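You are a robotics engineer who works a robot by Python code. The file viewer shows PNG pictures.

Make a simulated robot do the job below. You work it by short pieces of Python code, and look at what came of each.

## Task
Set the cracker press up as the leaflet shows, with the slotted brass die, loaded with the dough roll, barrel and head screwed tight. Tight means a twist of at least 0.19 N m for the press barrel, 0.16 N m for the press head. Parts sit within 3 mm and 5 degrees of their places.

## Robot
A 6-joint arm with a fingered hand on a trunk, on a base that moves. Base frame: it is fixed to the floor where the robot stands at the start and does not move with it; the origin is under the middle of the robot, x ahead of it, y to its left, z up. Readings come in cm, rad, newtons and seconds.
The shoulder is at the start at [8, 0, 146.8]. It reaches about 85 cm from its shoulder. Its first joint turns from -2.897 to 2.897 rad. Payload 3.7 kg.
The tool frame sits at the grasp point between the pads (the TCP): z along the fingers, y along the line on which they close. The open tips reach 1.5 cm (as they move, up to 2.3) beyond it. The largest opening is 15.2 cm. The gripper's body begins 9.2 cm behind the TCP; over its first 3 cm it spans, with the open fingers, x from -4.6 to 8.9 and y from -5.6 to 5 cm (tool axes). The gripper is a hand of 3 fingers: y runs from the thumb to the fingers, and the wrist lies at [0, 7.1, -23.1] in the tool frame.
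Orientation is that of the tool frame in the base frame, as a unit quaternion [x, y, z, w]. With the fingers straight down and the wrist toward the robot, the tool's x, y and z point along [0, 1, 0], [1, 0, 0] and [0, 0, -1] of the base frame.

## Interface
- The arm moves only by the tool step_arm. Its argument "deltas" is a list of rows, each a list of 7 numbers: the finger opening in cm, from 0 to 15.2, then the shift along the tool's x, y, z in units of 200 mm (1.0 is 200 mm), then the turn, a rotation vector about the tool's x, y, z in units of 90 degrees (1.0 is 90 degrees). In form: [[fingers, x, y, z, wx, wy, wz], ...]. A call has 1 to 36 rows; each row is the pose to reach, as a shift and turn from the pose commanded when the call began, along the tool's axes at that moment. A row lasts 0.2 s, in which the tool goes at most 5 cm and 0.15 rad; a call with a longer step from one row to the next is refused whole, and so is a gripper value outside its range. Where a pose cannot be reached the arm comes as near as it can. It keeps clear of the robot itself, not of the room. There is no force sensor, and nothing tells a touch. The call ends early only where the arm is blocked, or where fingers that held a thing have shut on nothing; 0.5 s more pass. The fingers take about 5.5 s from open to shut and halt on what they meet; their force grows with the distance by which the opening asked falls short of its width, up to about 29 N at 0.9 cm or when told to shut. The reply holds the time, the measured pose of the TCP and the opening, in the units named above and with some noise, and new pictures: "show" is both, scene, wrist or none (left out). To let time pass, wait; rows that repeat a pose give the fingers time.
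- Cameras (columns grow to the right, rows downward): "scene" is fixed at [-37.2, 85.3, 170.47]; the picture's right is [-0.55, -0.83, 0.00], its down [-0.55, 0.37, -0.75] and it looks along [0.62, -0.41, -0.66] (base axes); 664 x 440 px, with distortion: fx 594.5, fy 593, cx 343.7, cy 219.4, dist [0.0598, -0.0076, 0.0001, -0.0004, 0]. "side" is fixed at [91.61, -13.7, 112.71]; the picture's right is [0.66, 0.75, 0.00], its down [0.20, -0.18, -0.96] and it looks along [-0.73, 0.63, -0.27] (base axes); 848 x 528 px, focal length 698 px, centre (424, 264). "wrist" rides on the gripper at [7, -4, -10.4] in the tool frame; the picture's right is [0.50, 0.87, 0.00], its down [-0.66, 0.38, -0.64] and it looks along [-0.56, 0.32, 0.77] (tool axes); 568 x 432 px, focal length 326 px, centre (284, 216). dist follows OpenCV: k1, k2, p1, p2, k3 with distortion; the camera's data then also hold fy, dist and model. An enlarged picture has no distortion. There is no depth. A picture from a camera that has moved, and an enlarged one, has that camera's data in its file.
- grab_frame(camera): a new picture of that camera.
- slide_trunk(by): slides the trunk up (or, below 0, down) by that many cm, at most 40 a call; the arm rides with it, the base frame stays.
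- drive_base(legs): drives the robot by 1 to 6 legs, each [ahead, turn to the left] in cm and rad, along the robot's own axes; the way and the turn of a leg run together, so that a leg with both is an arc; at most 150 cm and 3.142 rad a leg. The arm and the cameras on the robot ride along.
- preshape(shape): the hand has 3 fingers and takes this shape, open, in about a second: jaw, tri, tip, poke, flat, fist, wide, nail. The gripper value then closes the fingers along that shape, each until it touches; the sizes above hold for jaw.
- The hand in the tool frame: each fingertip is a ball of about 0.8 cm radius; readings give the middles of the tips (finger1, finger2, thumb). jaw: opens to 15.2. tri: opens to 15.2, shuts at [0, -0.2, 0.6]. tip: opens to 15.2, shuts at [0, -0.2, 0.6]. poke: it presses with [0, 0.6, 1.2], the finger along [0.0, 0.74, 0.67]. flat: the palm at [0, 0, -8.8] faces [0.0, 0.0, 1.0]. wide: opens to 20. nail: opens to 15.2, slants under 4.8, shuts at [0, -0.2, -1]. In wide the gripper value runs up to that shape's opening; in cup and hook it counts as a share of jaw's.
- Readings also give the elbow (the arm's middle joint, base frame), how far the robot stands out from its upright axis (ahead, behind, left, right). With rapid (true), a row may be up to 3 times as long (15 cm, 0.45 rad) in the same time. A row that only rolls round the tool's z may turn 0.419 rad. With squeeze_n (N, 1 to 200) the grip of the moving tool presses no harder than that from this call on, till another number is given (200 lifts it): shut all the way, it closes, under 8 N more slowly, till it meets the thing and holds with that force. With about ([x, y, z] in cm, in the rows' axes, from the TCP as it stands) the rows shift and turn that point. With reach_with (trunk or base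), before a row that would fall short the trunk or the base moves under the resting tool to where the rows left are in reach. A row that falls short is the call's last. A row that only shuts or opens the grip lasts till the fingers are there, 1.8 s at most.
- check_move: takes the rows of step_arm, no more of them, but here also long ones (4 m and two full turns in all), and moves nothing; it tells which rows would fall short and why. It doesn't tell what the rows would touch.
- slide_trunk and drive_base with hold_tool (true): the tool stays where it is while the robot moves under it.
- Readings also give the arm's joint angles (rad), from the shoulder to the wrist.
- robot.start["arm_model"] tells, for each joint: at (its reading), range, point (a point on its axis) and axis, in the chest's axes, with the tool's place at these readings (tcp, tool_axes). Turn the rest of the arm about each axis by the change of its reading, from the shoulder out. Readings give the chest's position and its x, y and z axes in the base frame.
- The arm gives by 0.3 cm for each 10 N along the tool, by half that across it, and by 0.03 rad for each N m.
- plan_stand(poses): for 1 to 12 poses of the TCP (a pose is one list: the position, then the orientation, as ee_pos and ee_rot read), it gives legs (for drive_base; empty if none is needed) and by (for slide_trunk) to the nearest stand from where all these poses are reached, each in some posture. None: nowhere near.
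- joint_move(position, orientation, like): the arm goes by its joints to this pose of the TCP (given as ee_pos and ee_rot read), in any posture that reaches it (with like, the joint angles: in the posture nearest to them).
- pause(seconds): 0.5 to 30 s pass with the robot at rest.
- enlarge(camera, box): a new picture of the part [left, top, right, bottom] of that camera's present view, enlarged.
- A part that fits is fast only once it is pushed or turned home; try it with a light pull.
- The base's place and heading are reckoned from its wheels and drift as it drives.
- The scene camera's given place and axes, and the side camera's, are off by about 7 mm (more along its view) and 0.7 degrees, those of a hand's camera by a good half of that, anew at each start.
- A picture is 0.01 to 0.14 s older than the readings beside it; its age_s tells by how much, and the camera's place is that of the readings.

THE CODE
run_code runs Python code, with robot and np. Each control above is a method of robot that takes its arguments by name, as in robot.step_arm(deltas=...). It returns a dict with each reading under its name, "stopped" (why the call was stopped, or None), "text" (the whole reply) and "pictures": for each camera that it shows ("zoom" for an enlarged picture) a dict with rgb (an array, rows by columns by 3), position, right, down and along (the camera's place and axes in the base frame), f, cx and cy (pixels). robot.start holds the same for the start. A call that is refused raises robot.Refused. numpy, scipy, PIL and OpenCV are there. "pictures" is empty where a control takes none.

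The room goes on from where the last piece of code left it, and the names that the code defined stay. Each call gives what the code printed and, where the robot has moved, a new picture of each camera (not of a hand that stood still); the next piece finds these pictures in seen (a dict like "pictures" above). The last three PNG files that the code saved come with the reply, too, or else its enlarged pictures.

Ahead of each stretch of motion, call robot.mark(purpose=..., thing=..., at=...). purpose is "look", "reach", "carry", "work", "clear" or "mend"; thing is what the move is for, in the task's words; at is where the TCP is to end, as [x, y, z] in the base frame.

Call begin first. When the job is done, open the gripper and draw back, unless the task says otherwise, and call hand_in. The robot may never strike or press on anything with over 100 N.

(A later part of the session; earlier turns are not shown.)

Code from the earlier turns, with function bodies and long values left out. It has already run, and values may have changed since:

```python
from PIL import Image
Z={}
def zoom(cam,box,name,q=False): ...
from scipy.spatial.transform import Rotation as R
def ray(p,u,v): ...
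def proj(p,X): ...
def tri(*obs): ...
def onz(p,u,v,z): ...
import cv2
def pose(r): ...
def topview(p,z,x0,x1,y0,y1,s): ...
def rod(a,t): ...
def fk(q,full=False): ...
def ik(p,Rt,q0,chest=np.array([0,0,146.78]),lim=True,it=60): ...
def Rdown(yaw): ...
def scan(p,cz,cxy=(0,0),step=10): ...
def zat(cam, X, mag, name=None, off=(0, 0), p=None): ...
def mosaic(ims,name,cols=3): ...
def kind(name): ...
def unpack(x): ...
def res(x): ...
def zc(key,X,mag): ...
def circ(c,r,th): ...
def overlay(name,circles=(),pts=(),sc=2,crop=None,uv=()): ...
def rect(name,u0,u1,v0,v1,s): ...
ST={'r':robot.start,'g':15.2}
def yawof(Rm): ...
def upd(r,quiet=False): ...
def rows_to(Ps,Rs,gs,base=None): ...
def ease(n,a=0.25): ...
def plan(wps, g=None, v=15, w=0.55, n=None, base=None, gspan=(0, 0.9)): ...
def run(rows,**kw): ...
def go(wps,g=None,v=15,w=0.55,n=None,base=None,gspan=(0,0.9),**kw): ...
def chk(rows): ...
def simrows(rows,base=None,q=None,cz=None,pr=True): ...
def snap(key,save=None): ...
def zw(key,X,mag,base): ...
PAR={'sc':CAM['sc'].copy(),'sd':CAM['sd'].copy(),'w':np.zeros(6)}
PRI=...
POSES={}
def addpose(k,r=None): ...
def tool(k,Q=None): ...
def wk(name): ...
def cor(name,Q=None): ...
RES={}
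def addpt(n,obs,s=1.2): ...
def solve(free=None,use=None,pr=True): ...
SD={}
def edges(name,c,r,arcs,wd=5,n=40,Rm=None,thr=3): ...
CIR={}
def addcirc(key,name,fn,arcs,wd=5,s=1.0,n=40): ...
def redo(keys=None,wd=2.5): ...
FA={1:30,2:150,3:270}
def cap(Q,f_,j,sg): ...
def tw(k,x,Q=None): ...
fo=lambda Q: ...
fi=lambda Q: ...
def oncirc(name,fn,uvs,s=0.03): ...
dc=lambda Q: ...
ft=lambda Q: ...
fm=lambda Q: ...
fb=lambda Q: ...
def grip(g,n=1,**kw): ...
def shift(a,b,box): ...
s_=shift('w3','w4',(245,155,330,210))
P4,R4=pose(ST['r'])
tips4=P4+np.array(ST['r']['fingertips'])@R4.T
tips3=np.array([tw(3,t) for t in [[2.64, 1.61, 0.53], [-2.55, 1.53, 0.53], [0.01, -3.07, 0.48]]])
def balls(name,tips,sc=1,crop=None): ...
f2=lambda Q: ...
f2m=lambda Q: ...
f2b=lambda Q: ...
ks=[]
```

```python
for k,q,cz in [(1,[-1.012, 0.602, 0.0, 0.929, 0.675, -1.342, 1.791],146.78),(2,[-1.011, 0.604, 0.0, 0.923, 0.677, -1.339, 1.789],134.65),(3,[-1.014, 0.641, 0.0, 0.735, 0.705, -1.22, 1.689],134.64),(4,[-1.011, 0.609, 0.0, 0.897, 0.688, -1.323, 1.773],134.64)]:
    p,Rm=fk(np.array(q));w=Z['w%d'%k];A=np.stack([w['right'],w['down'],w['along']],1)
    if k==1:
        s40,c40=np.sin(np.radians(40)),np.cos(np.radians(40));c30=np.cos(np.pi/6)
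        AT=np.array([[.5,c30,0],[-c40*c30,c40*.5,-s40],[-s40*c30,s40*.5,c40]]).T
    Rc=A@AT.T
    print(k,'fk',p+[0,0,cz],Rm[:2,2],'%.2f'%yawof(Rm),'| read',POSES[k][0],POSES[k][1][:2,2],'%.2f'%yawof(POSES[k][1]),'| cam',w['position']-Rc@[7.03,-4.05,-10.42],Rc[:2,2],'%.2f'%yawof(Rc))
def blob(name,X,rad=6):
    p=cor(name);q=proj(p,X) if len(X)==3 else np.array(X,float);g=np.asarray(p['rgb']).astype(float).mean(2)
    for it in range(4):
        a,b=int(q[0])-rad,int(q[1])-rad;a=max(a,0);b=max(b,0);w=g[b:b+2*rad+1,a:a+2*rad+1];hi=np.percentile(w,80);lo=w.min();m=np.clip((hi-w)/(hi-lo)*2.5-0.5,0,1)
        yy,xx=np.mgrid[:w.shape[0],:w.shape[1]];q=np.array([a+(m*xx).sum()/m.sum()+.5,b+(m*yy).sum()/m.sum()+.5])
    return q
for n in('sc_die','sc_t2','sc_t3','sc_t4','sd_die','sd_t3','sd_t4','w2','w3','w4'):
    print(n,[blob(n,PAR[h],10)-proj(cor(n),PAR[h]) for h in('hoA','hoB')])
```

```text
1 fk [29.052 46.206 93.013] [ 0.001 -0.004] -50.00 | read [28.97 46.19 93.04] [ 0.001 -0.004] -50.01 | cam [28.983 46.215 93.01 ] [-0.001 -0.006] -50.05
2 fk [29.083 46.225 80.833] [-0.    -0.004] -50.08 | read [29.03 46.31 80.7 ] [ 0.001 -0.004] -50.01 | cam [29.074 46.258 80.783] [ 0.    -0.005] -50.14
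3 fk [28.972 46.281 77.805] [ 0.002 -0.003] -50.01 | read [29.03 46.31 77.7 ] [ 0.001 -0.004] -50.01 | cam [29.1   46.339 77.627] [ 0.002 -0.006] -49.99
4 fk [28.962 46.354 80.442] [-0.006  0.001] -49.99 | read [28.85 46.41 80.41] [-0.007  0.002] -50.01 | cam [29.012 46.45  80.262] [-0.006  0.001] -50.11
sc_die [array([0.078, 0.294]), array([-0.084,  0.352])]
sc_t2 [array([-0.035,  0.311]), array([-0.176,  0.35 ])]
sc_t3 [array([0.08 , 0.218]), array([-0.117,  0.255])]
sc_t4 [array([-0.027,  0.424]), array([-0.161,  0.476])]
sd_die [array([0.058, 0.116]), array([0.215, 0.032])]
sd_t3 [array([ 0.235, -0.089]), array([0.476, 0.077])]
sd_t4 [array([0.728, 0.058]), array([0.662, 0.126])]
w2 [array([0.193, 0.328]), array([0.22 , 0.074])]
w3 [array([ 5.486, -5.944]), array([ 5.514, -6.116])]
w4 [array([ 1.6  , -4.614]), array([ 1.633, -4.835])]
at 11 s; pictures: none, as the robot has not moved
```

```python
WM=np.array([7.03,-4.05,-10.42])
CZ={'z':134.63}
def best(r,w=None,cz=None):
    P,Rm=pose(r);p,Rf=fk(np.array(r['joint angles']));Ps=[P,p+[0,0,cz or CZ['z']]];Rs=[Rm,Rf]
    if w is not None:
        Rc=R.from_matrix(np.stack([w['right'],w['down'],w['along']],1)@AT.T).as_matrix();Rs.append(Rc)
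    Ra=R.from_matrix(np.array(Rs)).mean().as_matrix()
    if w is not None: Ps.append(w['position']-Ra@WM)
    return np.mean(Ps,0),Ra
def addpose(k,r=None):
    POSES[k]=r if isinstance(r,tuple) else best(ST['r'],Z.get('w%d'%k))
    PAR['e%s'%k]=np.zeros(6);PRI['e%s'%k]=(np.zeros(6),np.array([.05,.05,.05,.001,.001,.001]))
for k,q,cz in [(0,robot.start['joint angles'],146.78),(1,[-1.012, 0.602, 0.0, 0.929, 0.675, -1.342, 1.791],146.78),(2,[-1.011, 0.604, 0.0, 0.923, 0.677, -1.339, 1.789],134.6),(3,[-1.014, 0.641, 0.0, 0.735, 0.705, -1.22, 1.689],134.6),(4,[-1.011, 0.609, 0.0, 0.897, 0.688, -1.323, 1.773],134.6)]:
    addpose(k,best({'ee_pos':POSES[k][0],'ee_rot':R.from_matrix(POSES[k][1]).as_quat(),'joint angles':q},Z['w%d'%k],cz))
def cor(name,Q=None):
    Q=Q or PAR
    cc=Q.get('_c')
    if cc is not None and name in cc: return cc[name]
    p=Z[name];c=Q[kind(name)]
    if kind(name)=='w':
        P,Rm=tool(wk(name),Q);o=P+Rm@WM;A=Rm@AT
    else: A=np.stack([p['right'],p['down'],p['along']],1).astype(float);o=np.array(p['position'],float)
    A2=A@R.from_rotvec(c[3:]).as_matrix()
    d=dict(position=o+A@c[:3],right=A2[:,0],down=A2[:,1],along=A2[:,2],f=p['f'],cx=p['cx'],cy=p['cy'],rgb=p['rgb'])
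    if cc is not None: cc[name]=d
    return d
for h in('hoA','hoB'):
    addpt(h,[(n,*blob(n,PAR[h],10)) for n in('sc_die','sd_die','w2','w3','w4')],0.5)
PAR['cp3']=np.array([5.6,-4.6,4.7,-1.2]);PAR['cp4']=np.array([5.4,-4.5,4.5,-1.1])
def cap2(Q,k,f_,j,sg):
    a=np.radians(FA[f_]);h=Q['cap'+j][1];r,z=Q['cp%d'%k][:2] if j=='M' else Q['cp%d'%k][2:]
    return np.array([r*np.cos(a)-sg*h*np.sin(a),r*np.sin(a)+sg*h*np.cos(a),z])
CAPS2=[('sd_t3',3,1,'M',1,619,154,1.5),('sd_t3',3,1,'D',1,575.5,291.5,1.5),('sc_t3',3,2,'M',1,512,127,2),('sc_t3',3,2,'D',1,478.5,199.5,2),('w3',3,1,'M',-1,493,186,2),('w3',3,1,'D',-1,404,140,2),
('sd_t4',4,1,'M',1,612,80.5,1.5),('sd_t4',4,1,'D',1,566,217,1.5),('sd_t4',4,2,'M',-1,195,61,1.5),('sc_t4',4,2,'M',1,506,92.5,1.5),('sc_t4',4,2,'D',1,470,165,1.5),('w4',4,1,'M',-1,479,187,2),('w4',4,1,'D',-1,392,145,2)]
RES['caps2']=lambda Q:np.concatenate([(proj(cor(n,Q),tw(k,cap2(Q,k,f_,j,sg),Q))-[u,v])/s for n,k,f_,j,sg,u,v,s in CAPS2])
solve()
for k in('sc','sd','w','slA','slB','col','capM','capD','cp3','cp4','e1','e2','e3','e4'):print(k,PAR[k],SD[k])
for k in(1,2,3,4):print(tool(k)[0])
print('w4',onz(cor('w4_die'),(864.5+1018)/2-664,(178+230.5)/2,PAR['slA'][2]),'w3',onz(cor('w3_die'),221,190.5,PAR['slA'][2])/2+onz(cor('w3_die'),363,232,PAR['slA'][2])/2)
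```

```text
code19:36: RuntimeWarning: invalid value encountered in sqrt
  sd=np.sqrt(np.diag(np.linalg.pinv(s.jac.T@s.jac)));SD.update({k:sd[sz[i]:sz[i+1]] for i,k in enumerate(ks)})
cost 57.6 {'slA': 0.3, 'slB': 0.2, 'hoA': 0.2, 'hoB': 0.2, 'hoC': 0.1, 'eye': 0.3, 'pistontop': 0.0, 'barreltop': 0.1, 'doughtop': 0.2, 'h1': 0.2, 'flat': 0.1, 'caps': 0.4, 'tips': 0.7, 'sc_colo': 0.8, 'sc_coli': 0.4, 'sd_colo': 0.3, 'sd_coli': 0.2, 'w1_colo': 1.0, 'w1_coli': 0.3, 'caps2': 0.6}
sc [ 0.243  0.345  0.953 -0.017 -0.001  0.001] [0.249 0.26  0.282 0.002 0.002 0.002]
sd [ 0.423  0.059  0.44  -0.003 -0.004  0.007] [0.197 0.129 0.206 0.001 0.002 0.001]
w [-0.197  0.266 -0.087 -0.001  0.01  -0.004] [0.042 0.049 0.062 0.002 0.002 0.002]
slA [30.213 45.359 77.289] [0.041 0.038 0.066]
slB [27.795 47.408 77.287] [0.043 0.039 0.066]
col [34.077 34.472 85.179] [0.042 0.037 0.06 ]
capM [ 6.284  0.961 -4.732] [0.037 0.03  0.065]
capD [ 5.497  0.88  -1.286] [0.037 0.027 0.065]
cp3 [ 5.864 -4.574  4.769 -1.193] [0.035 0.075 0.037 0.079]
cp4 [ 5.621 -4.452  4.435 -1.142] [0.027 0.074 0.031 0.079]
e1 [ 0.028  0.05  -0.001 -0.     0.     0.   ] [0.034 0.032 0.036 0.001 0.001 0.001]
e2 [ 0.027 -0.     0.011  0.    -0.    -0.   ] [0.03  0.028 0.035 0.001 0.001 0.001]
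e3 [-0.085 -0.011  0.    -0.    -0.    -0.   ] [0.033 0.03  0.04  0.001 0.001 0.001]
e4 [ 0.015 -0.038 -0.01   0.    -0.    -0.   ] [0.03  0.03  0.041 0.001 0.001 0.001]
[29.036 46.258 93.015]
[29.092 46.265 80.765]
[28.948 46.305 77.694]
[28.958 46.368 80.347]
w4 [28.882 46.525 77.289] w3 [29.073 46.349 77.289]
at 11 s; pictures: none, as the robot has not moved
```

```python
robot.mark(purpose='mend',thing='slotted brass die',at=[28.9,46.5,77.4])
go([([28.9,46.5,79.3],-50),([28.9,46.5,77.3],-50)],g=5.9,n=9,base=tool(4),gspan=(0,0.4))
snap('w5');addpose(5);print(POSES[5][0])
def locate(k,hs=('hoA','hoB')):
    ob=[(h,blob('w%d'%k,PAR[h],12)) for h in hs]
    RES['loc%d'%k]=lambda Q:np.concatenate([(proj(cor('w%d'%k,Q),Q[h])-uv)/0.5 for h,uv in ob])
    solve(['e%d'%k],['loc%d'%k]);print(tool(k)[0])
locate(5)
zc('sd_t5',[29,46.4,78],6);zw('w5_die',[29,46.4,77.2],2,'w5')
tips5=np.array([tw(5,t) for t in ST['r']['fingertips']])
Image.fromarray(balls('sd_t5',tips5)).save('z1.png')
```

```text
t 13.4 P [28.99 46.61 77.63] yaw -50.1 tilt [ 0.005 -0.002] w 5.95 cz 134.55 stop None 
  q [-1.019, 0.658, 0.0, 0.695, 0.709, -1.197, 1.677] tips [[3.29, 1.86, 0.65], [-3.35, 1.91, 0.6], [-0.03, -3.8, 0.58]]
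[28.934 46.572 77.611]
cost 0.3 {'loc5': 0.1}
[28.912 46.599 77.597]
at 13 s; pictures: scene, wrist, side, z1.png
```

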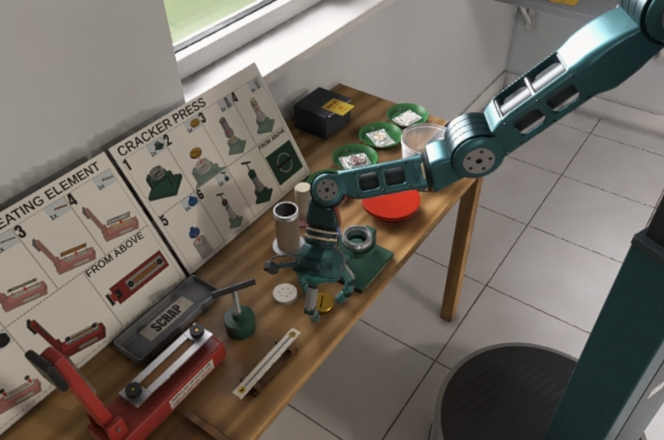

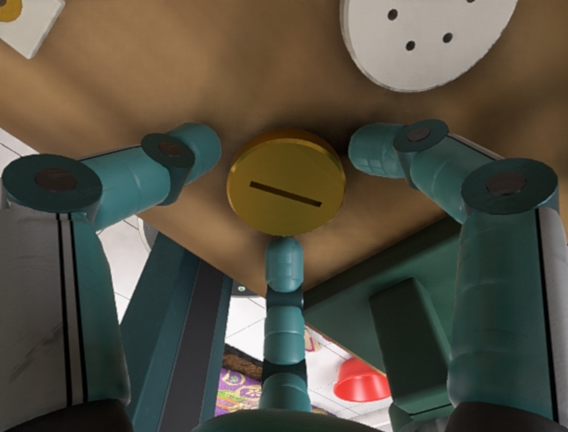

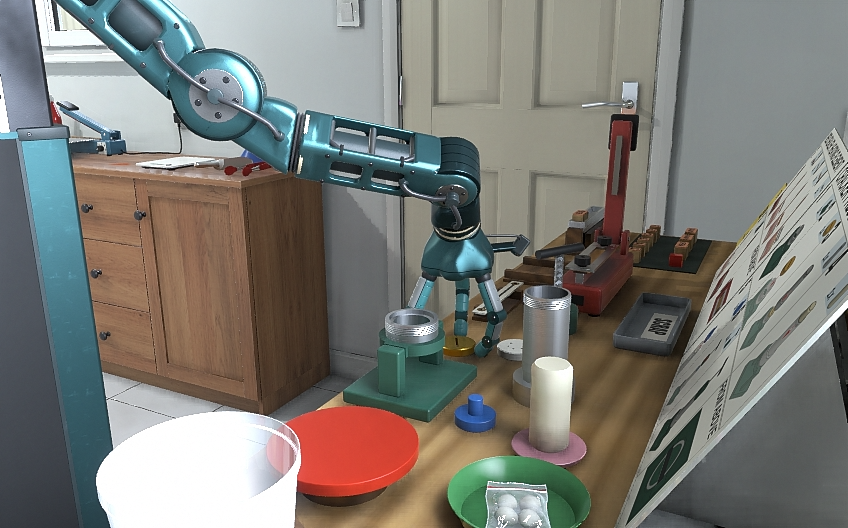

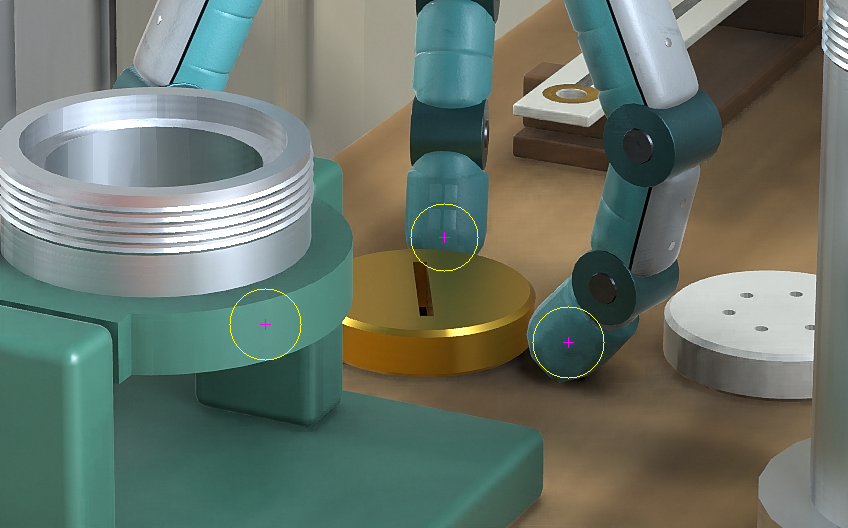

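```python
grip(3.8,squeeze_n=18)
snap('w6');addpose(6);print(POSES[6][0]);locate(6)
zc('sd_t6',[29,46.4,78],6);zw('w6_die',[29,46.4,77.2],2,'w6')
tips6=np.array([tw(6,t) for t in ST['r']['fingertips']])
Image.fromarray(balls('sd_t6',tips6)).save('z1.png');Image.fromarray(overlay('w6_die',sc=1)).save('z2.png')
```

```text
t 14.3 P [28.91 46.56 77.49] yaw -50.1 tilt [0.004 0.001] w 4.87 cz 134.54 stop None 
  q [-1.018, 0.656, 0.0, 0.693, 0.714, -1.196, 1.674] tips [[2.61, 1.54, 0.44], [-2.6, 1.51, 0.49], [0.03, -2.86, 0.49]]
[28.88  46.538 77.476]
cost 0.3 {'loc6': 0.1}
[28.892 46.575 77.471]
at 14 s; pictures: scene, wrist, side, z1.png, z2.png
```

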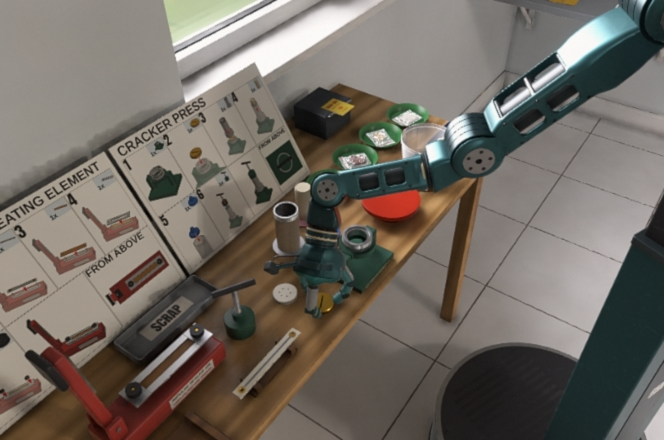

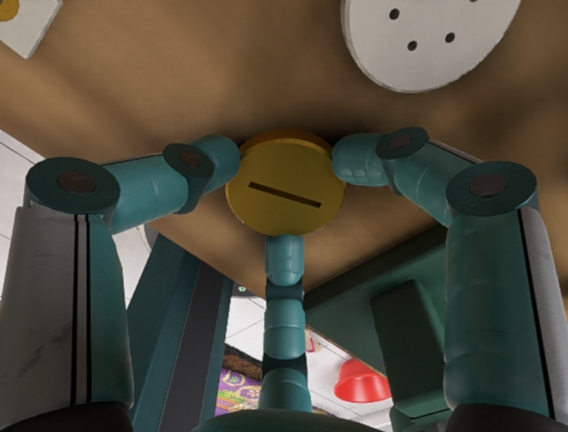

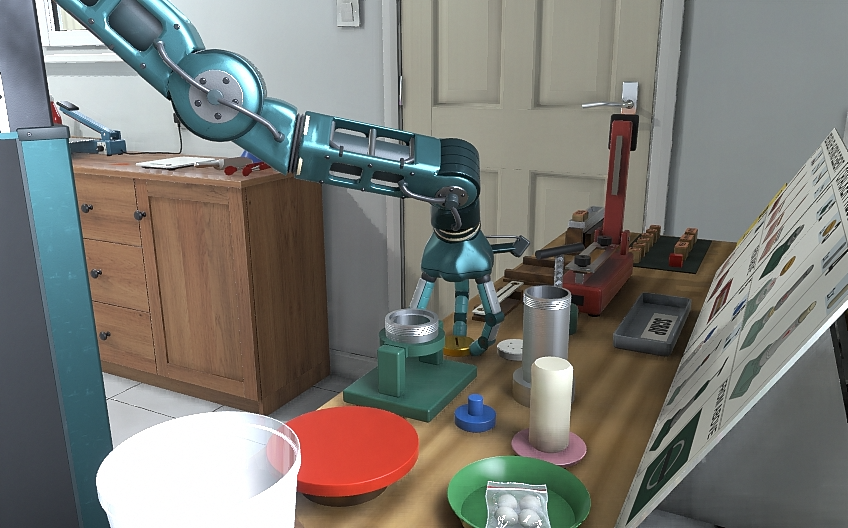

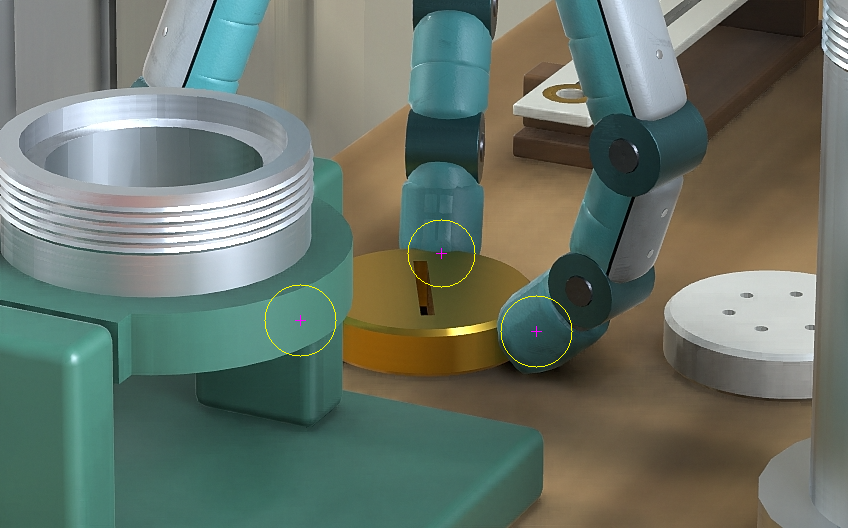

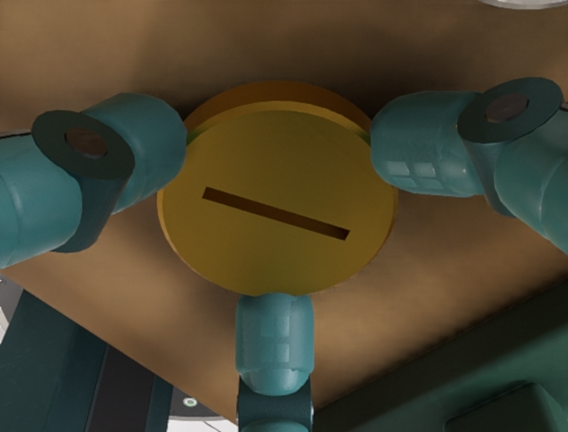

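```python
robot.mark(purpose='carry',thing='slotted brass die',at=[34.07,34.47,86.3])
run([[3.8,0,0,-z/20,0,0,0] for z in (0.2,0.5,0.9,1.4,2.0)])
snap('w7');addpose(7);s_=shift('w6','w7',(245,160,330,215));print(s_)
if ST['r']['stopped'] is None and abs(s_[0])<=3 and abs(s_[1])<=4 and s_[2]>0.7:
    locate(7)
    go([([29.2,45.9,86],-56),([31,41.5,88.4],-67),([34.07,34.47,87.4],-77.7)],v=9,base=tool(7))
    snap('w8');addpose(8);print(shift('w7','w8',(245,160,330,215)))
    zc('sd_t8',[34,34.5,86.5],6);zc('sc_t8',[34,34.5,86.5],6);zw('w8_die',[34,34.5,86.5],2,'w8')
    Image.fromarray(overlay('sd_t8',[fo(PAR)],sc=1)).save('z1.png')
    mosaic([overlay('sc_t8',[fo(PAR)],sc=1),overlay('w8_die',[fo(PAR),fi(PAR)],sc=1)],'z2.png',2)
```

```text
t 15.8 P [28.82 46.49 79.2 ] yaw -50.1 tilt [0.002 0.001] w 3.38 cz 134.58 stop stopped in row 5: the held thing left the tool; the commanded pose is now the measured one 
  q [-1.019, 0.616, 0.0, 0.845, 0.689, -1.279, 1.749] tips [[1.58, 0.93, 0.32], [-1.59, 0.95, 0.28], [0.0, -2.3, 0.41]]
(6, -27, 0.309906005859375)
at 16 s; pictures: scene, wrist, side
```

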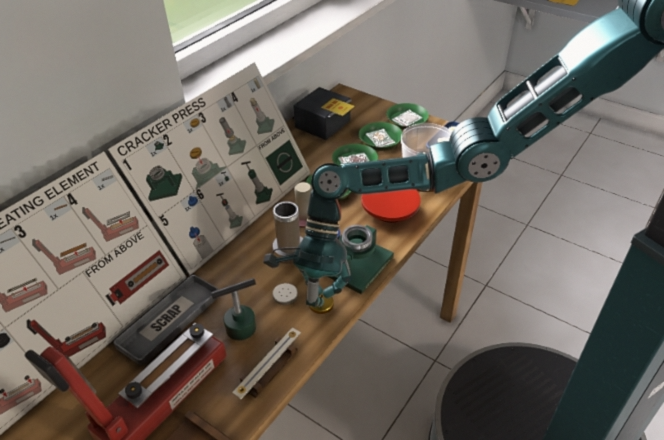

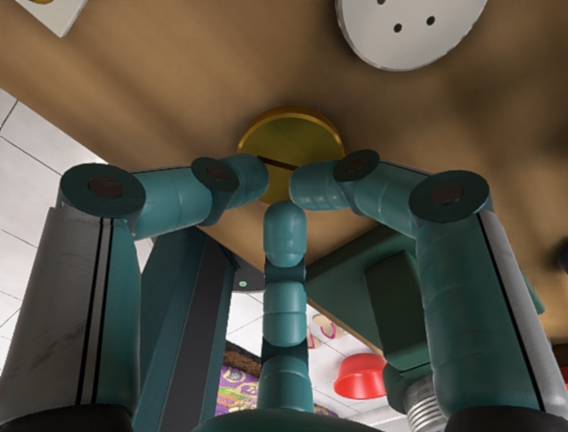

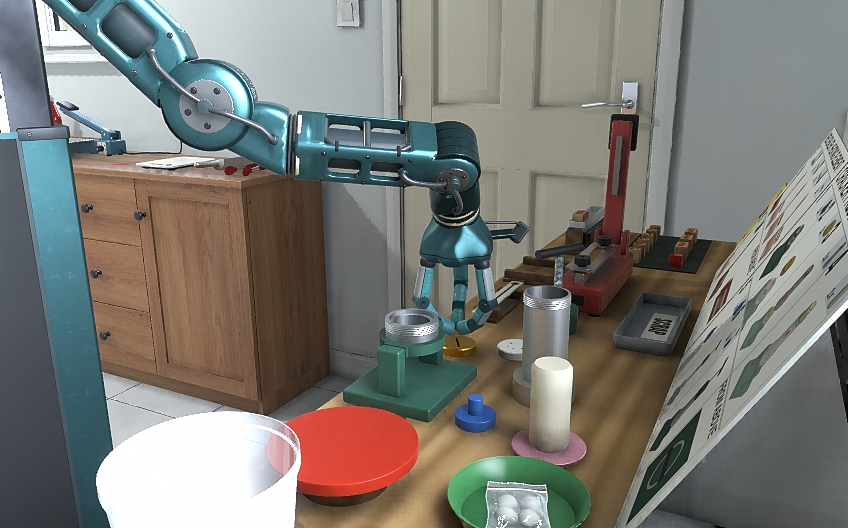

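```python
locate(7)
zc('sd_t7',[29,46.4,78],6);Image.fromarray(overlay('sd_t7',[ft(PAR)],sc=1)).save('z1.png')
robot.mark(purpose='mend',thing='slotted brass die',at=[28.9,46.5,76.5])
go([([28.9,46.5,82],-50)],g=5.5,v=6,base=tool(7))
upd(robot.preshape(shape='nail'));ST['g']=15.2
go([([28.9,46.5,80.3],-50)],g=6.0,n=18,gspan=(0,0.95))
snap('w8');addpose(8);locate(8)
zc('sd_t8',[29,46.4,79],6);zw('w8_die',[29,46.4,77.2],2,'w8')
tips8=np.array([tw(8,t) for t in ST['r']['fingertips']])
Image.fromarray(balls('sd_t8',tips8)).save('z2.png');Image.fromarray(balls('w8_die',tips8)).save('z3.png')
```

```text
cost 0.4 {'loc7': 0.2}
[28.821 46.443 79.285]
t 16.9 P [28.82 46.51 81.85] yaw -50.1 tilt [0.002 0.001] w 5.42 cz 134.58 stop None 
  q [-1.018, 0.597, 0.0, 0.979, 0.67, -1.372, 1.824] tips [[3.09, 1.78, 0.58], [-2.98, 1.74, 0.59], [0.07, -3.7, 0.58]]
t 17.8 P [28.82 46.52 81.9 ] yaw -50.1 tilt [0.002 0.001] w 14.34 cz 134.58 stop None 
  q [-1.018, 0.599, 0.0, 0.981, 0.67, -1.372, 1.824] tips [[7.14, 4.17, 0.73], [-7.16, 4.12, 0.72], [-0.03, -8.37, 0.7]]
t 23.8 P [28.81 46.57 80.39] yaw -50.1 tilt [0.002 0.001] w 6.0 cz 134.58 stop None 
  q [-1.018, 0.609, 0.0, 0.901, 0.681, -1.319, 1.78] tips [[3.24, 1.93, -0.12], [-3.18, 1.89, -0.11], [-0.01, -3.77, -0.22]]
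cost 0.8 {'loc8': 0.2}
[28.896 46.542 80.463]
at 24 s; pictures: scene, wrist, side, z1.png, z2.png, z3.png
```

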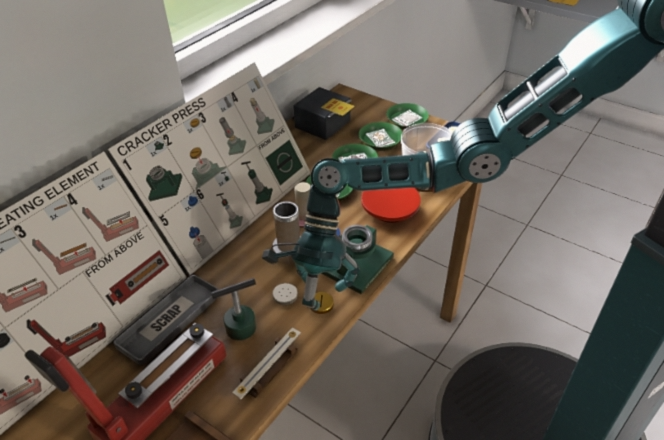

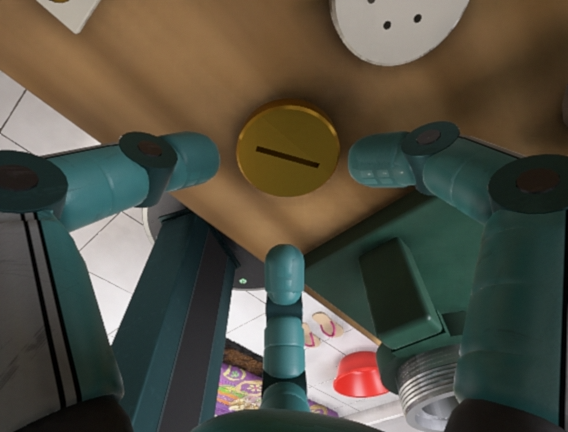

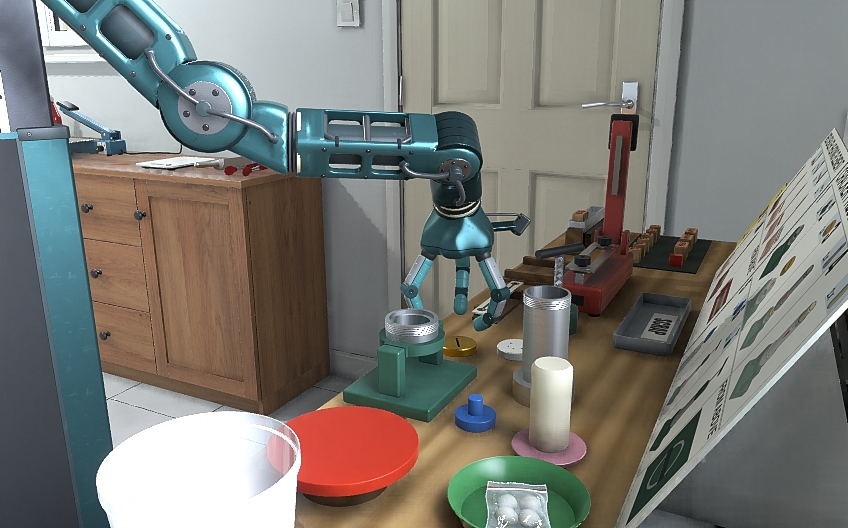

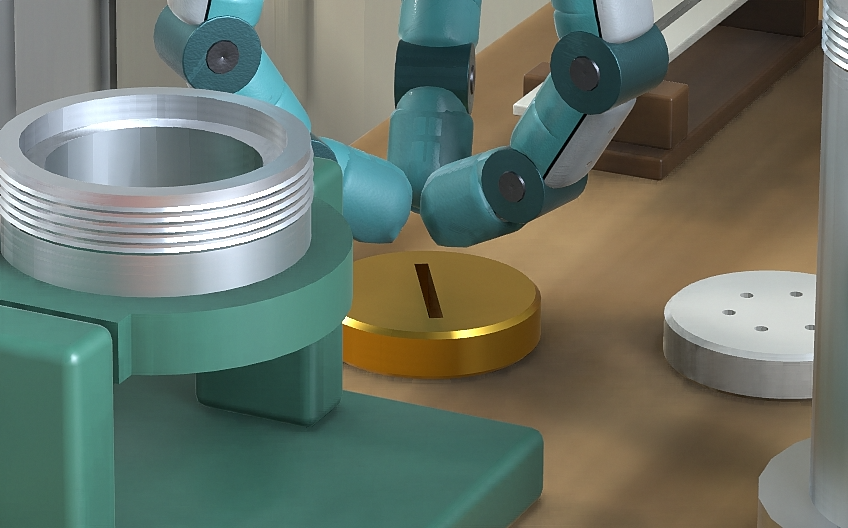

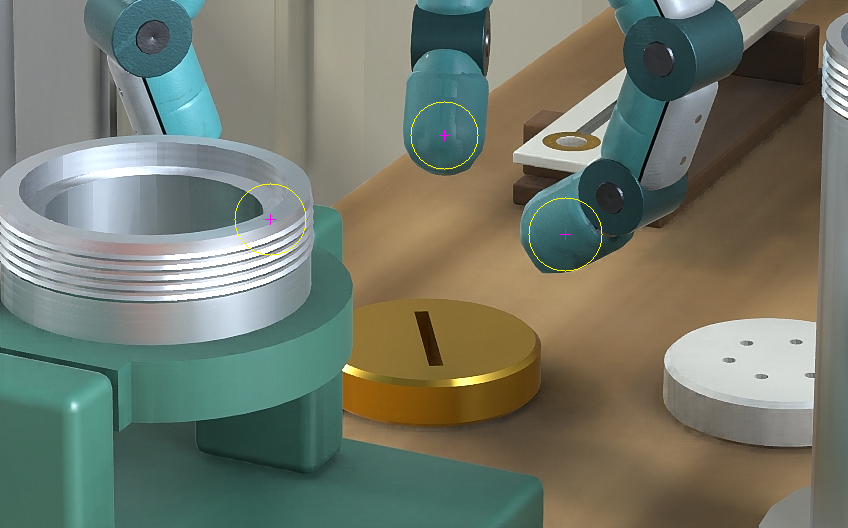

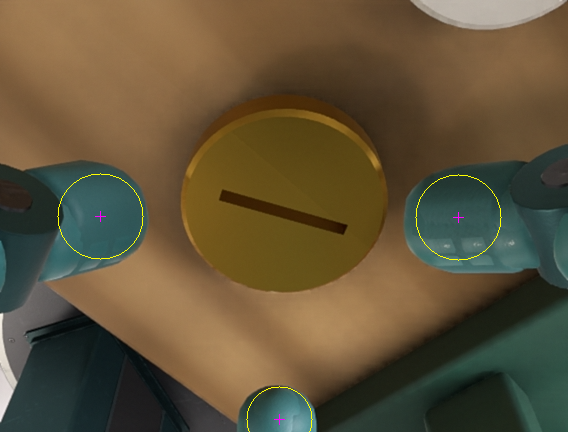

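```python
a_=onz(cor('w8_die'),221,194.5,77.29);b_=onz(cor('w8_die'),345.5,230,77.29);c_=(a_+b_)/2;print(c_,np.degrees(np.arctan2(*(b_-a_)[1::-1])))
go([([c_[0],c_[1],76.6],-50)],g=5.7,v=4,base=tool(8),gspan=(0,0.3))
grip(0,squeeze_n=5)
snap('w9');addpose(9);print(POSES[9][0]);locate(9)
zc('sd_t9',[29,46.4,78],6);zw('w9_die',[29,46.4,77.2],2,'w9')
tips9=np.array([tw(9,t) for t in ST['r']['fingertips']])
mosaic([balls('sd_t9',tips9)[:441,200:760],balls('w9_die',tips9)],'z1.png',2)
```

```text
[29.06  46.516 77.29 ] -37.66917211413163
t 25.3 P [29.21 46.62 76.59] yaw -50.1 tilt [0.002 0.001] w 5.52 cz 134.58 stop None 
  q [-1.012, 0.686, 0.0, 0.602, 0.731, -1.154, 1.623] tips [[3.07, 1.76, -0.42], [-3.1, 1.8, -0.39], [-0.04, -3.75, -0.48]]
t 26.8 P [29.24 46.53 76.7 ] yaw -50.1 tilt [0.004 0.001] w 4.16 cz 134.58 stop None 
  q [-1.012, 0.684, 0.0, 0.609, 0.73, -1.155, 1.627] tips [[2.49, 1.38, -0.9], [-2.55, 1.54, -0.87], [0.01, -3.09, -0.97]]
[29.21  46.522 76.724]
cost 0.2 {'loc9': 0.1}
[29.193 46.494 76.727]
at 27 s; pictures: scene, wrist, side, z1.png
```

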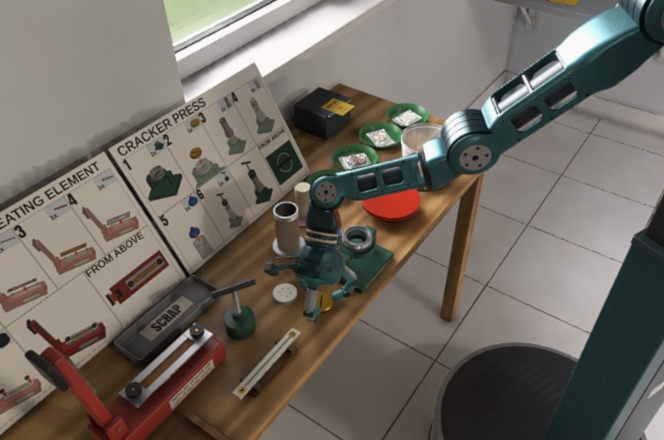

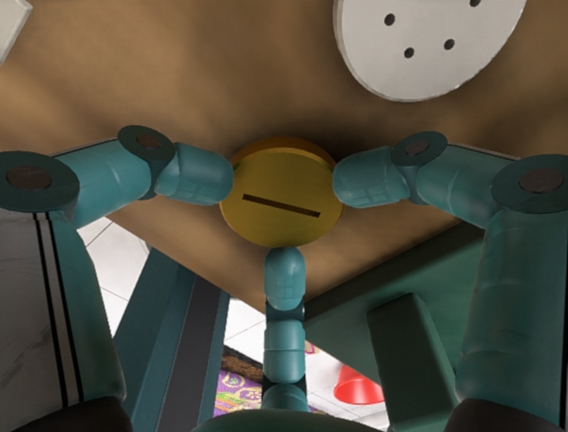

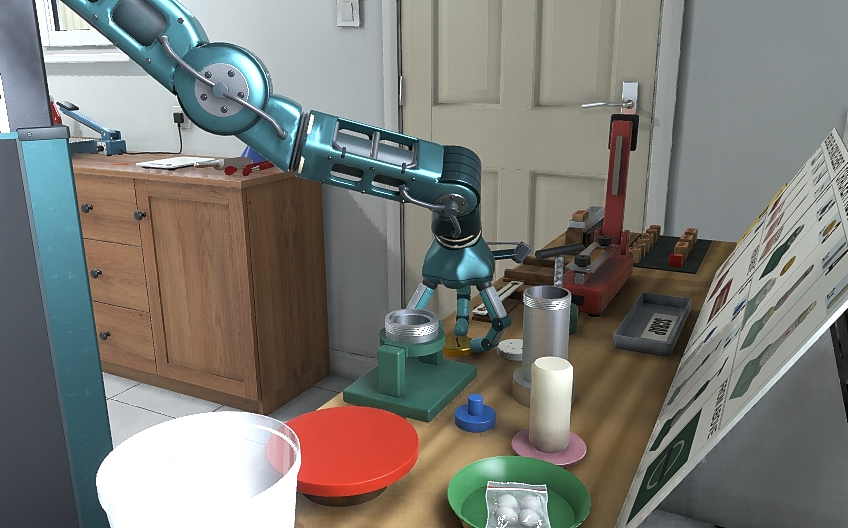

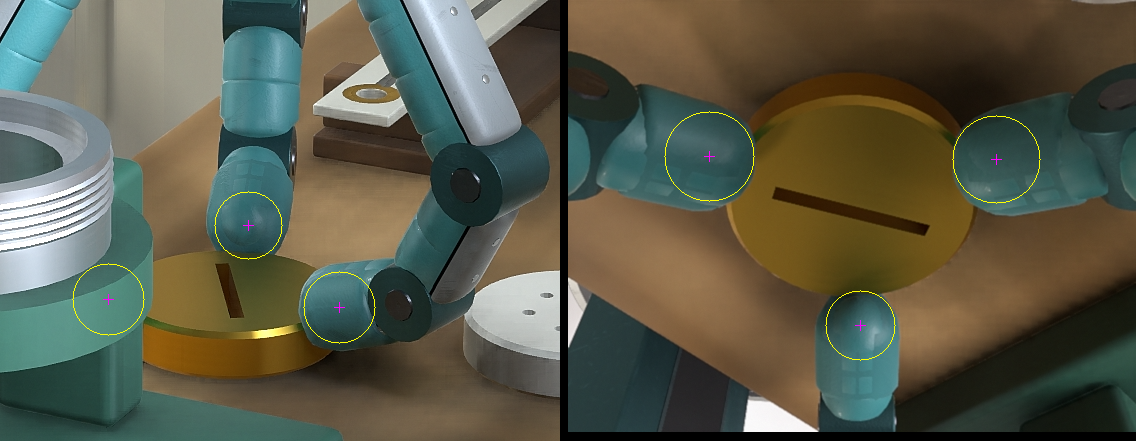

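```python
a_=onz(cor('w9_die'),775.5-568,193,77.29);b_=onz(cor('w9_die'),927-568,230,77.29);c_=(a_+b_)/2;print(c_,np.degrees(np.arctan2(*(b_-a_)[1::-1])))
P,Rm=tool(9);d=Rm.T@np.r_[(c_-P)[:2],0]/20
run([[5.4,0,0,0,0,0,0],[5.4,d[0],d[1],0.05/20,0,0,0],[5.4,d[0],d[1],0.22/20,0,0,0],[5.4,d[0],d[1],0.42/20,0,0,0]])
snap('w10');addpose(10);locate(10);zc('sd_t10',[29,46.4,78],6);tips10=np.array([tw(10,t) for t in ST['r']['fingertips']])
grip(0,squeeze_n=5)
snap('w11');addpose(11);locate(11)
zc('sd_t11',[29,46.4,78],6);zw('w11_die',[29,46.4,77.2],2,'w11')
tips11=np.array([tw(11,t) for t in ST['r']['fingertips']]);print(tips10,tips11)
mosaic([balls('sd_t10',tips10)[:441,300:760],balls('sd_t11',tips11)[:441,300:760]],'z1.png',2)
```

```text
[29.076 46.535 77.29 ] -37.17380819029335
t 28.9 P [28.91 46.5  76.26] yaw -50.1 tilt [0.002 0.001] w 5.3 cz 134.54 stop None 
  q [-1.016, 0.693, 0.0, 0.574, 0.737, -1.134, 1.613] tips [[3.2, 1.83, -0.65], [-3.07, 1.76, -0.47], [0.01, -3.48, -0.57]]
cost 0.7 {'loc10': 0.2}
[28.981 46.524 76.322]
t 29.9 P [28.9  46.56 76.09] yaw -50.1 tilt [0.002 0.001] w 4.73 cz 134.66 stop None 
  q [-1.016, 0.693, 0.0, 0.567, 0.74, -1.131, 1.606] tips [[2.65, 1.56, -1.06], [-2.58, 1.47, -1.01], [-0.01, -3.23, -0.81]]
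cost 0.5 {'loc11': 0.1}
[28.973 46.521 76.143]
[[32.609 47.171 76.977]
 [27.753 43.205 76.79 ]
 [26.757 49.201 76.89 ]] [[32.005 47.027 77.204]
 [27.939 43.738 77.154]
 [26.89  48.991 76.951]]
at 30 s; pictures: scene, wrist, side, z1.png
```

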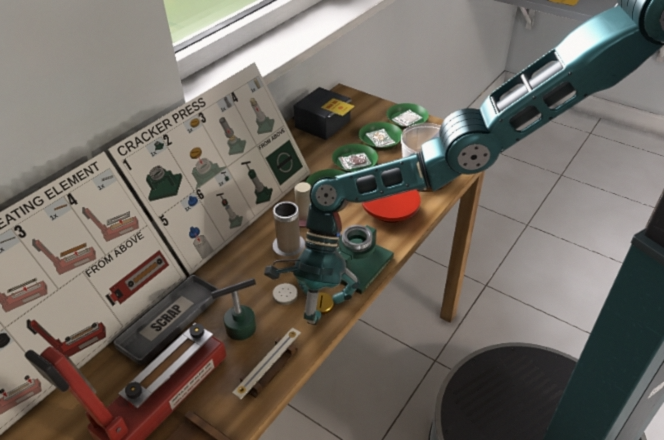

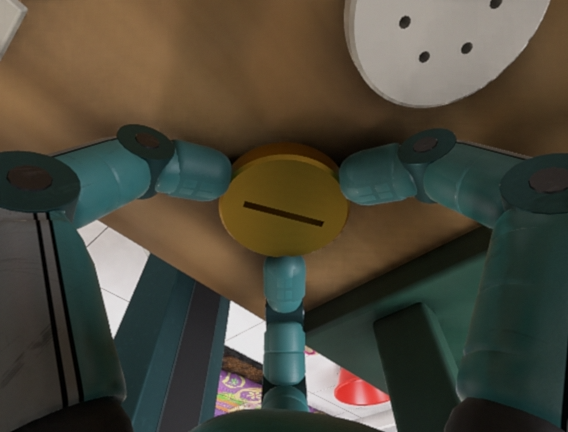

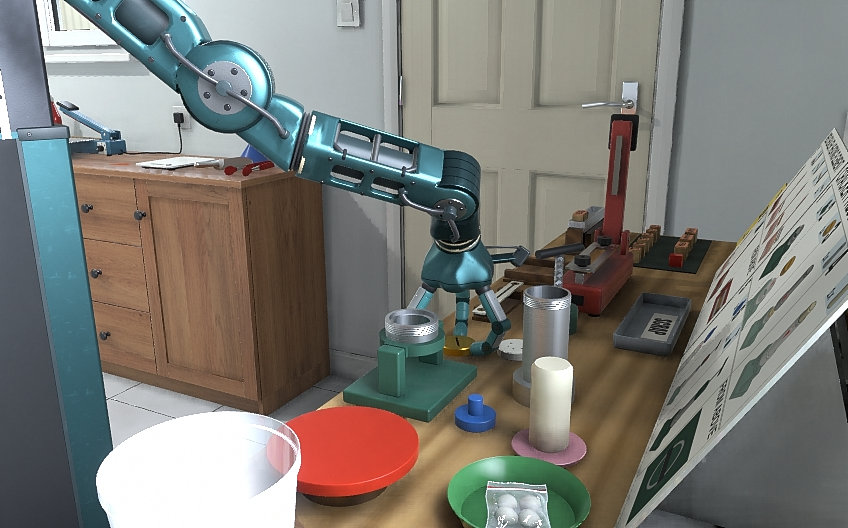

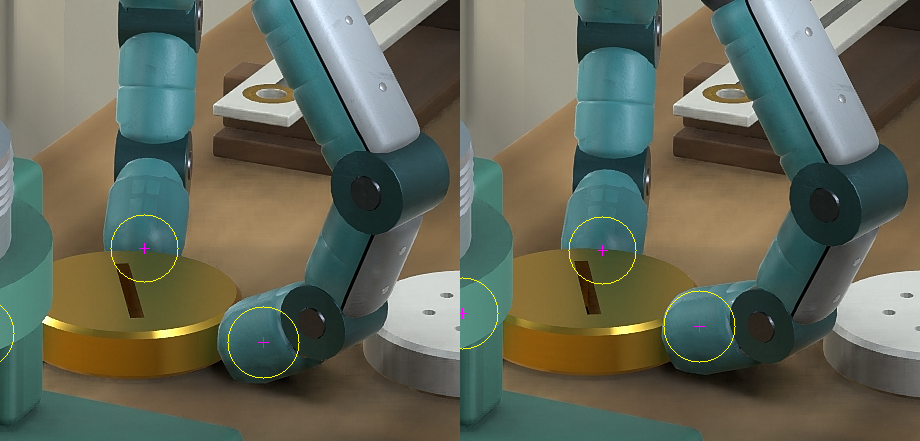

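```python
robot.mark(purpose='carry',thing='slotted brass die',at=[34.07,34.47,85.0])
run([[0,0,0,-z/20,0,0,0] for z in (0.3,0.8)])
snap('w12');addpose(12);locate(12);s_=shift('w11','w12',(235,180,335,240));print(s_)
zc('sd_t12',[29,46.4,78],6);tips12=np.array([tw(12,t) for t in ST['r']['fingertips']])
Image.fromarray(balls('sd_t12',tips12)[:441,300:760]).save('z1.png')
```

```text
t 30.8 P [29.01 46.46 76.85] yaw -50.1 tilt [0.002 0.001] w 4.71 cz 134.66 stop None 
  q [-1.016, 0.668, 0.0, 0.648, 0.723, -1.171, 1.648] tips [[2.65, 1.56, -1.06], [-2.58, 1.47, -1.01], [0.03, -3.17, -0.91]]
cost 0.7 {'loc12': 0.1}
[28.976 46.521 76.879]
(-1, 1, 0.9714882969856262)
at 31 s; pictures: scene, wrist, side, z1.png
```

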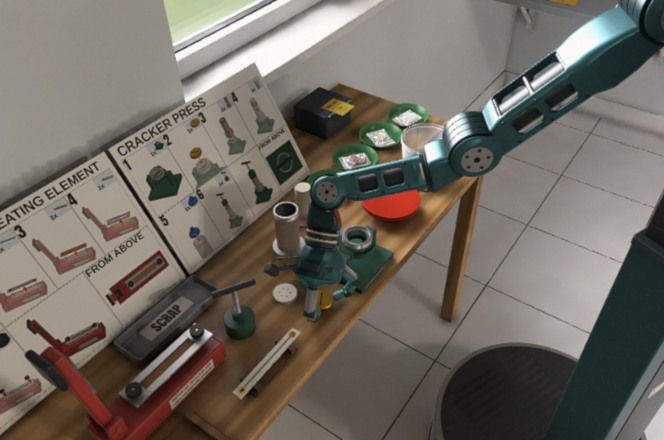

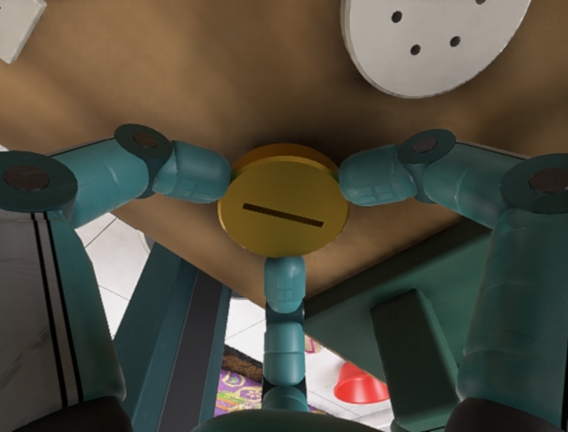

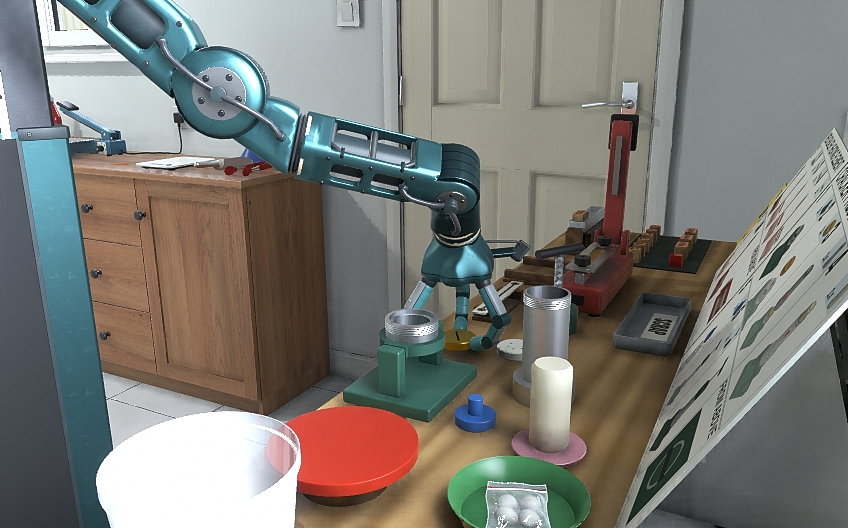

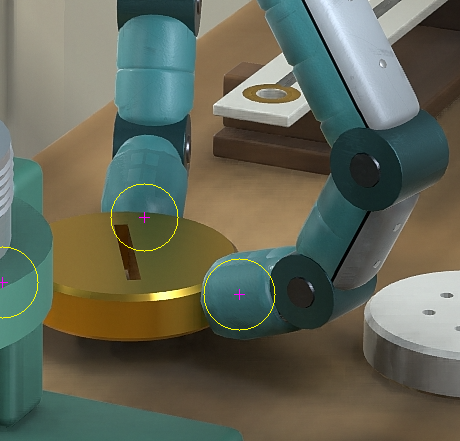

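```python
a_=onz(cor('w12'),243.5,206,78.1);b_=onz(cor('w12'),322,223.5,78.1);sl=np.degrees(np.arctan2(*(b_-a_)[1::-1]));print((a_+b_)/2,sl)
yw=-50.1+(-68-sl)
go([([28.95,46.5,84.5],-50.5),([30.5,42.5,87.2],-64),([34.07,34.47,85.8],yw)],v=8,w=0.45,base=tool(12))
snap('w13');addpose(13);print(shift('w12','w13',(235,180,335,240)),POSES[13][0])
zc('sd_t13',[34,34.5,86],6);zc('sc_t13',[34,34.5,86],6);zw('w13_die',[34,34.5,86],2,'w13')
Image.fromarray(overlay('sd_t13',[fo(PAR)],sc=1)).save('z1.png')
mosaic([overlay('sc_t13',[fo(PAR)],sc=1),overlay('w13_die',[fo(PAR),fi(PAR)],sc=1)],'z2.png',2)
```

```text
[28.928 46.631 78.1  ] -36.05243582583421
t 34.9 P [34.23 34.39 85.86] yaw -81.5 tilt [-0.01  -0.001] w 4.71 cz 134.66 stop None 
  q [-0.785, 0.288, 0.0, 1.646, 0.55, -1.487, 2.293] tips [[2.65, 1.56, -1.06], [-2.58, 1.47, -1.01], [0.03, -3.17, -0.91]]
(0, 0, 0.5857471823692322) [34.2   34.437 85.862]
at 35 s; pictures: scene, wrist, side, z1.png, z2.png
```

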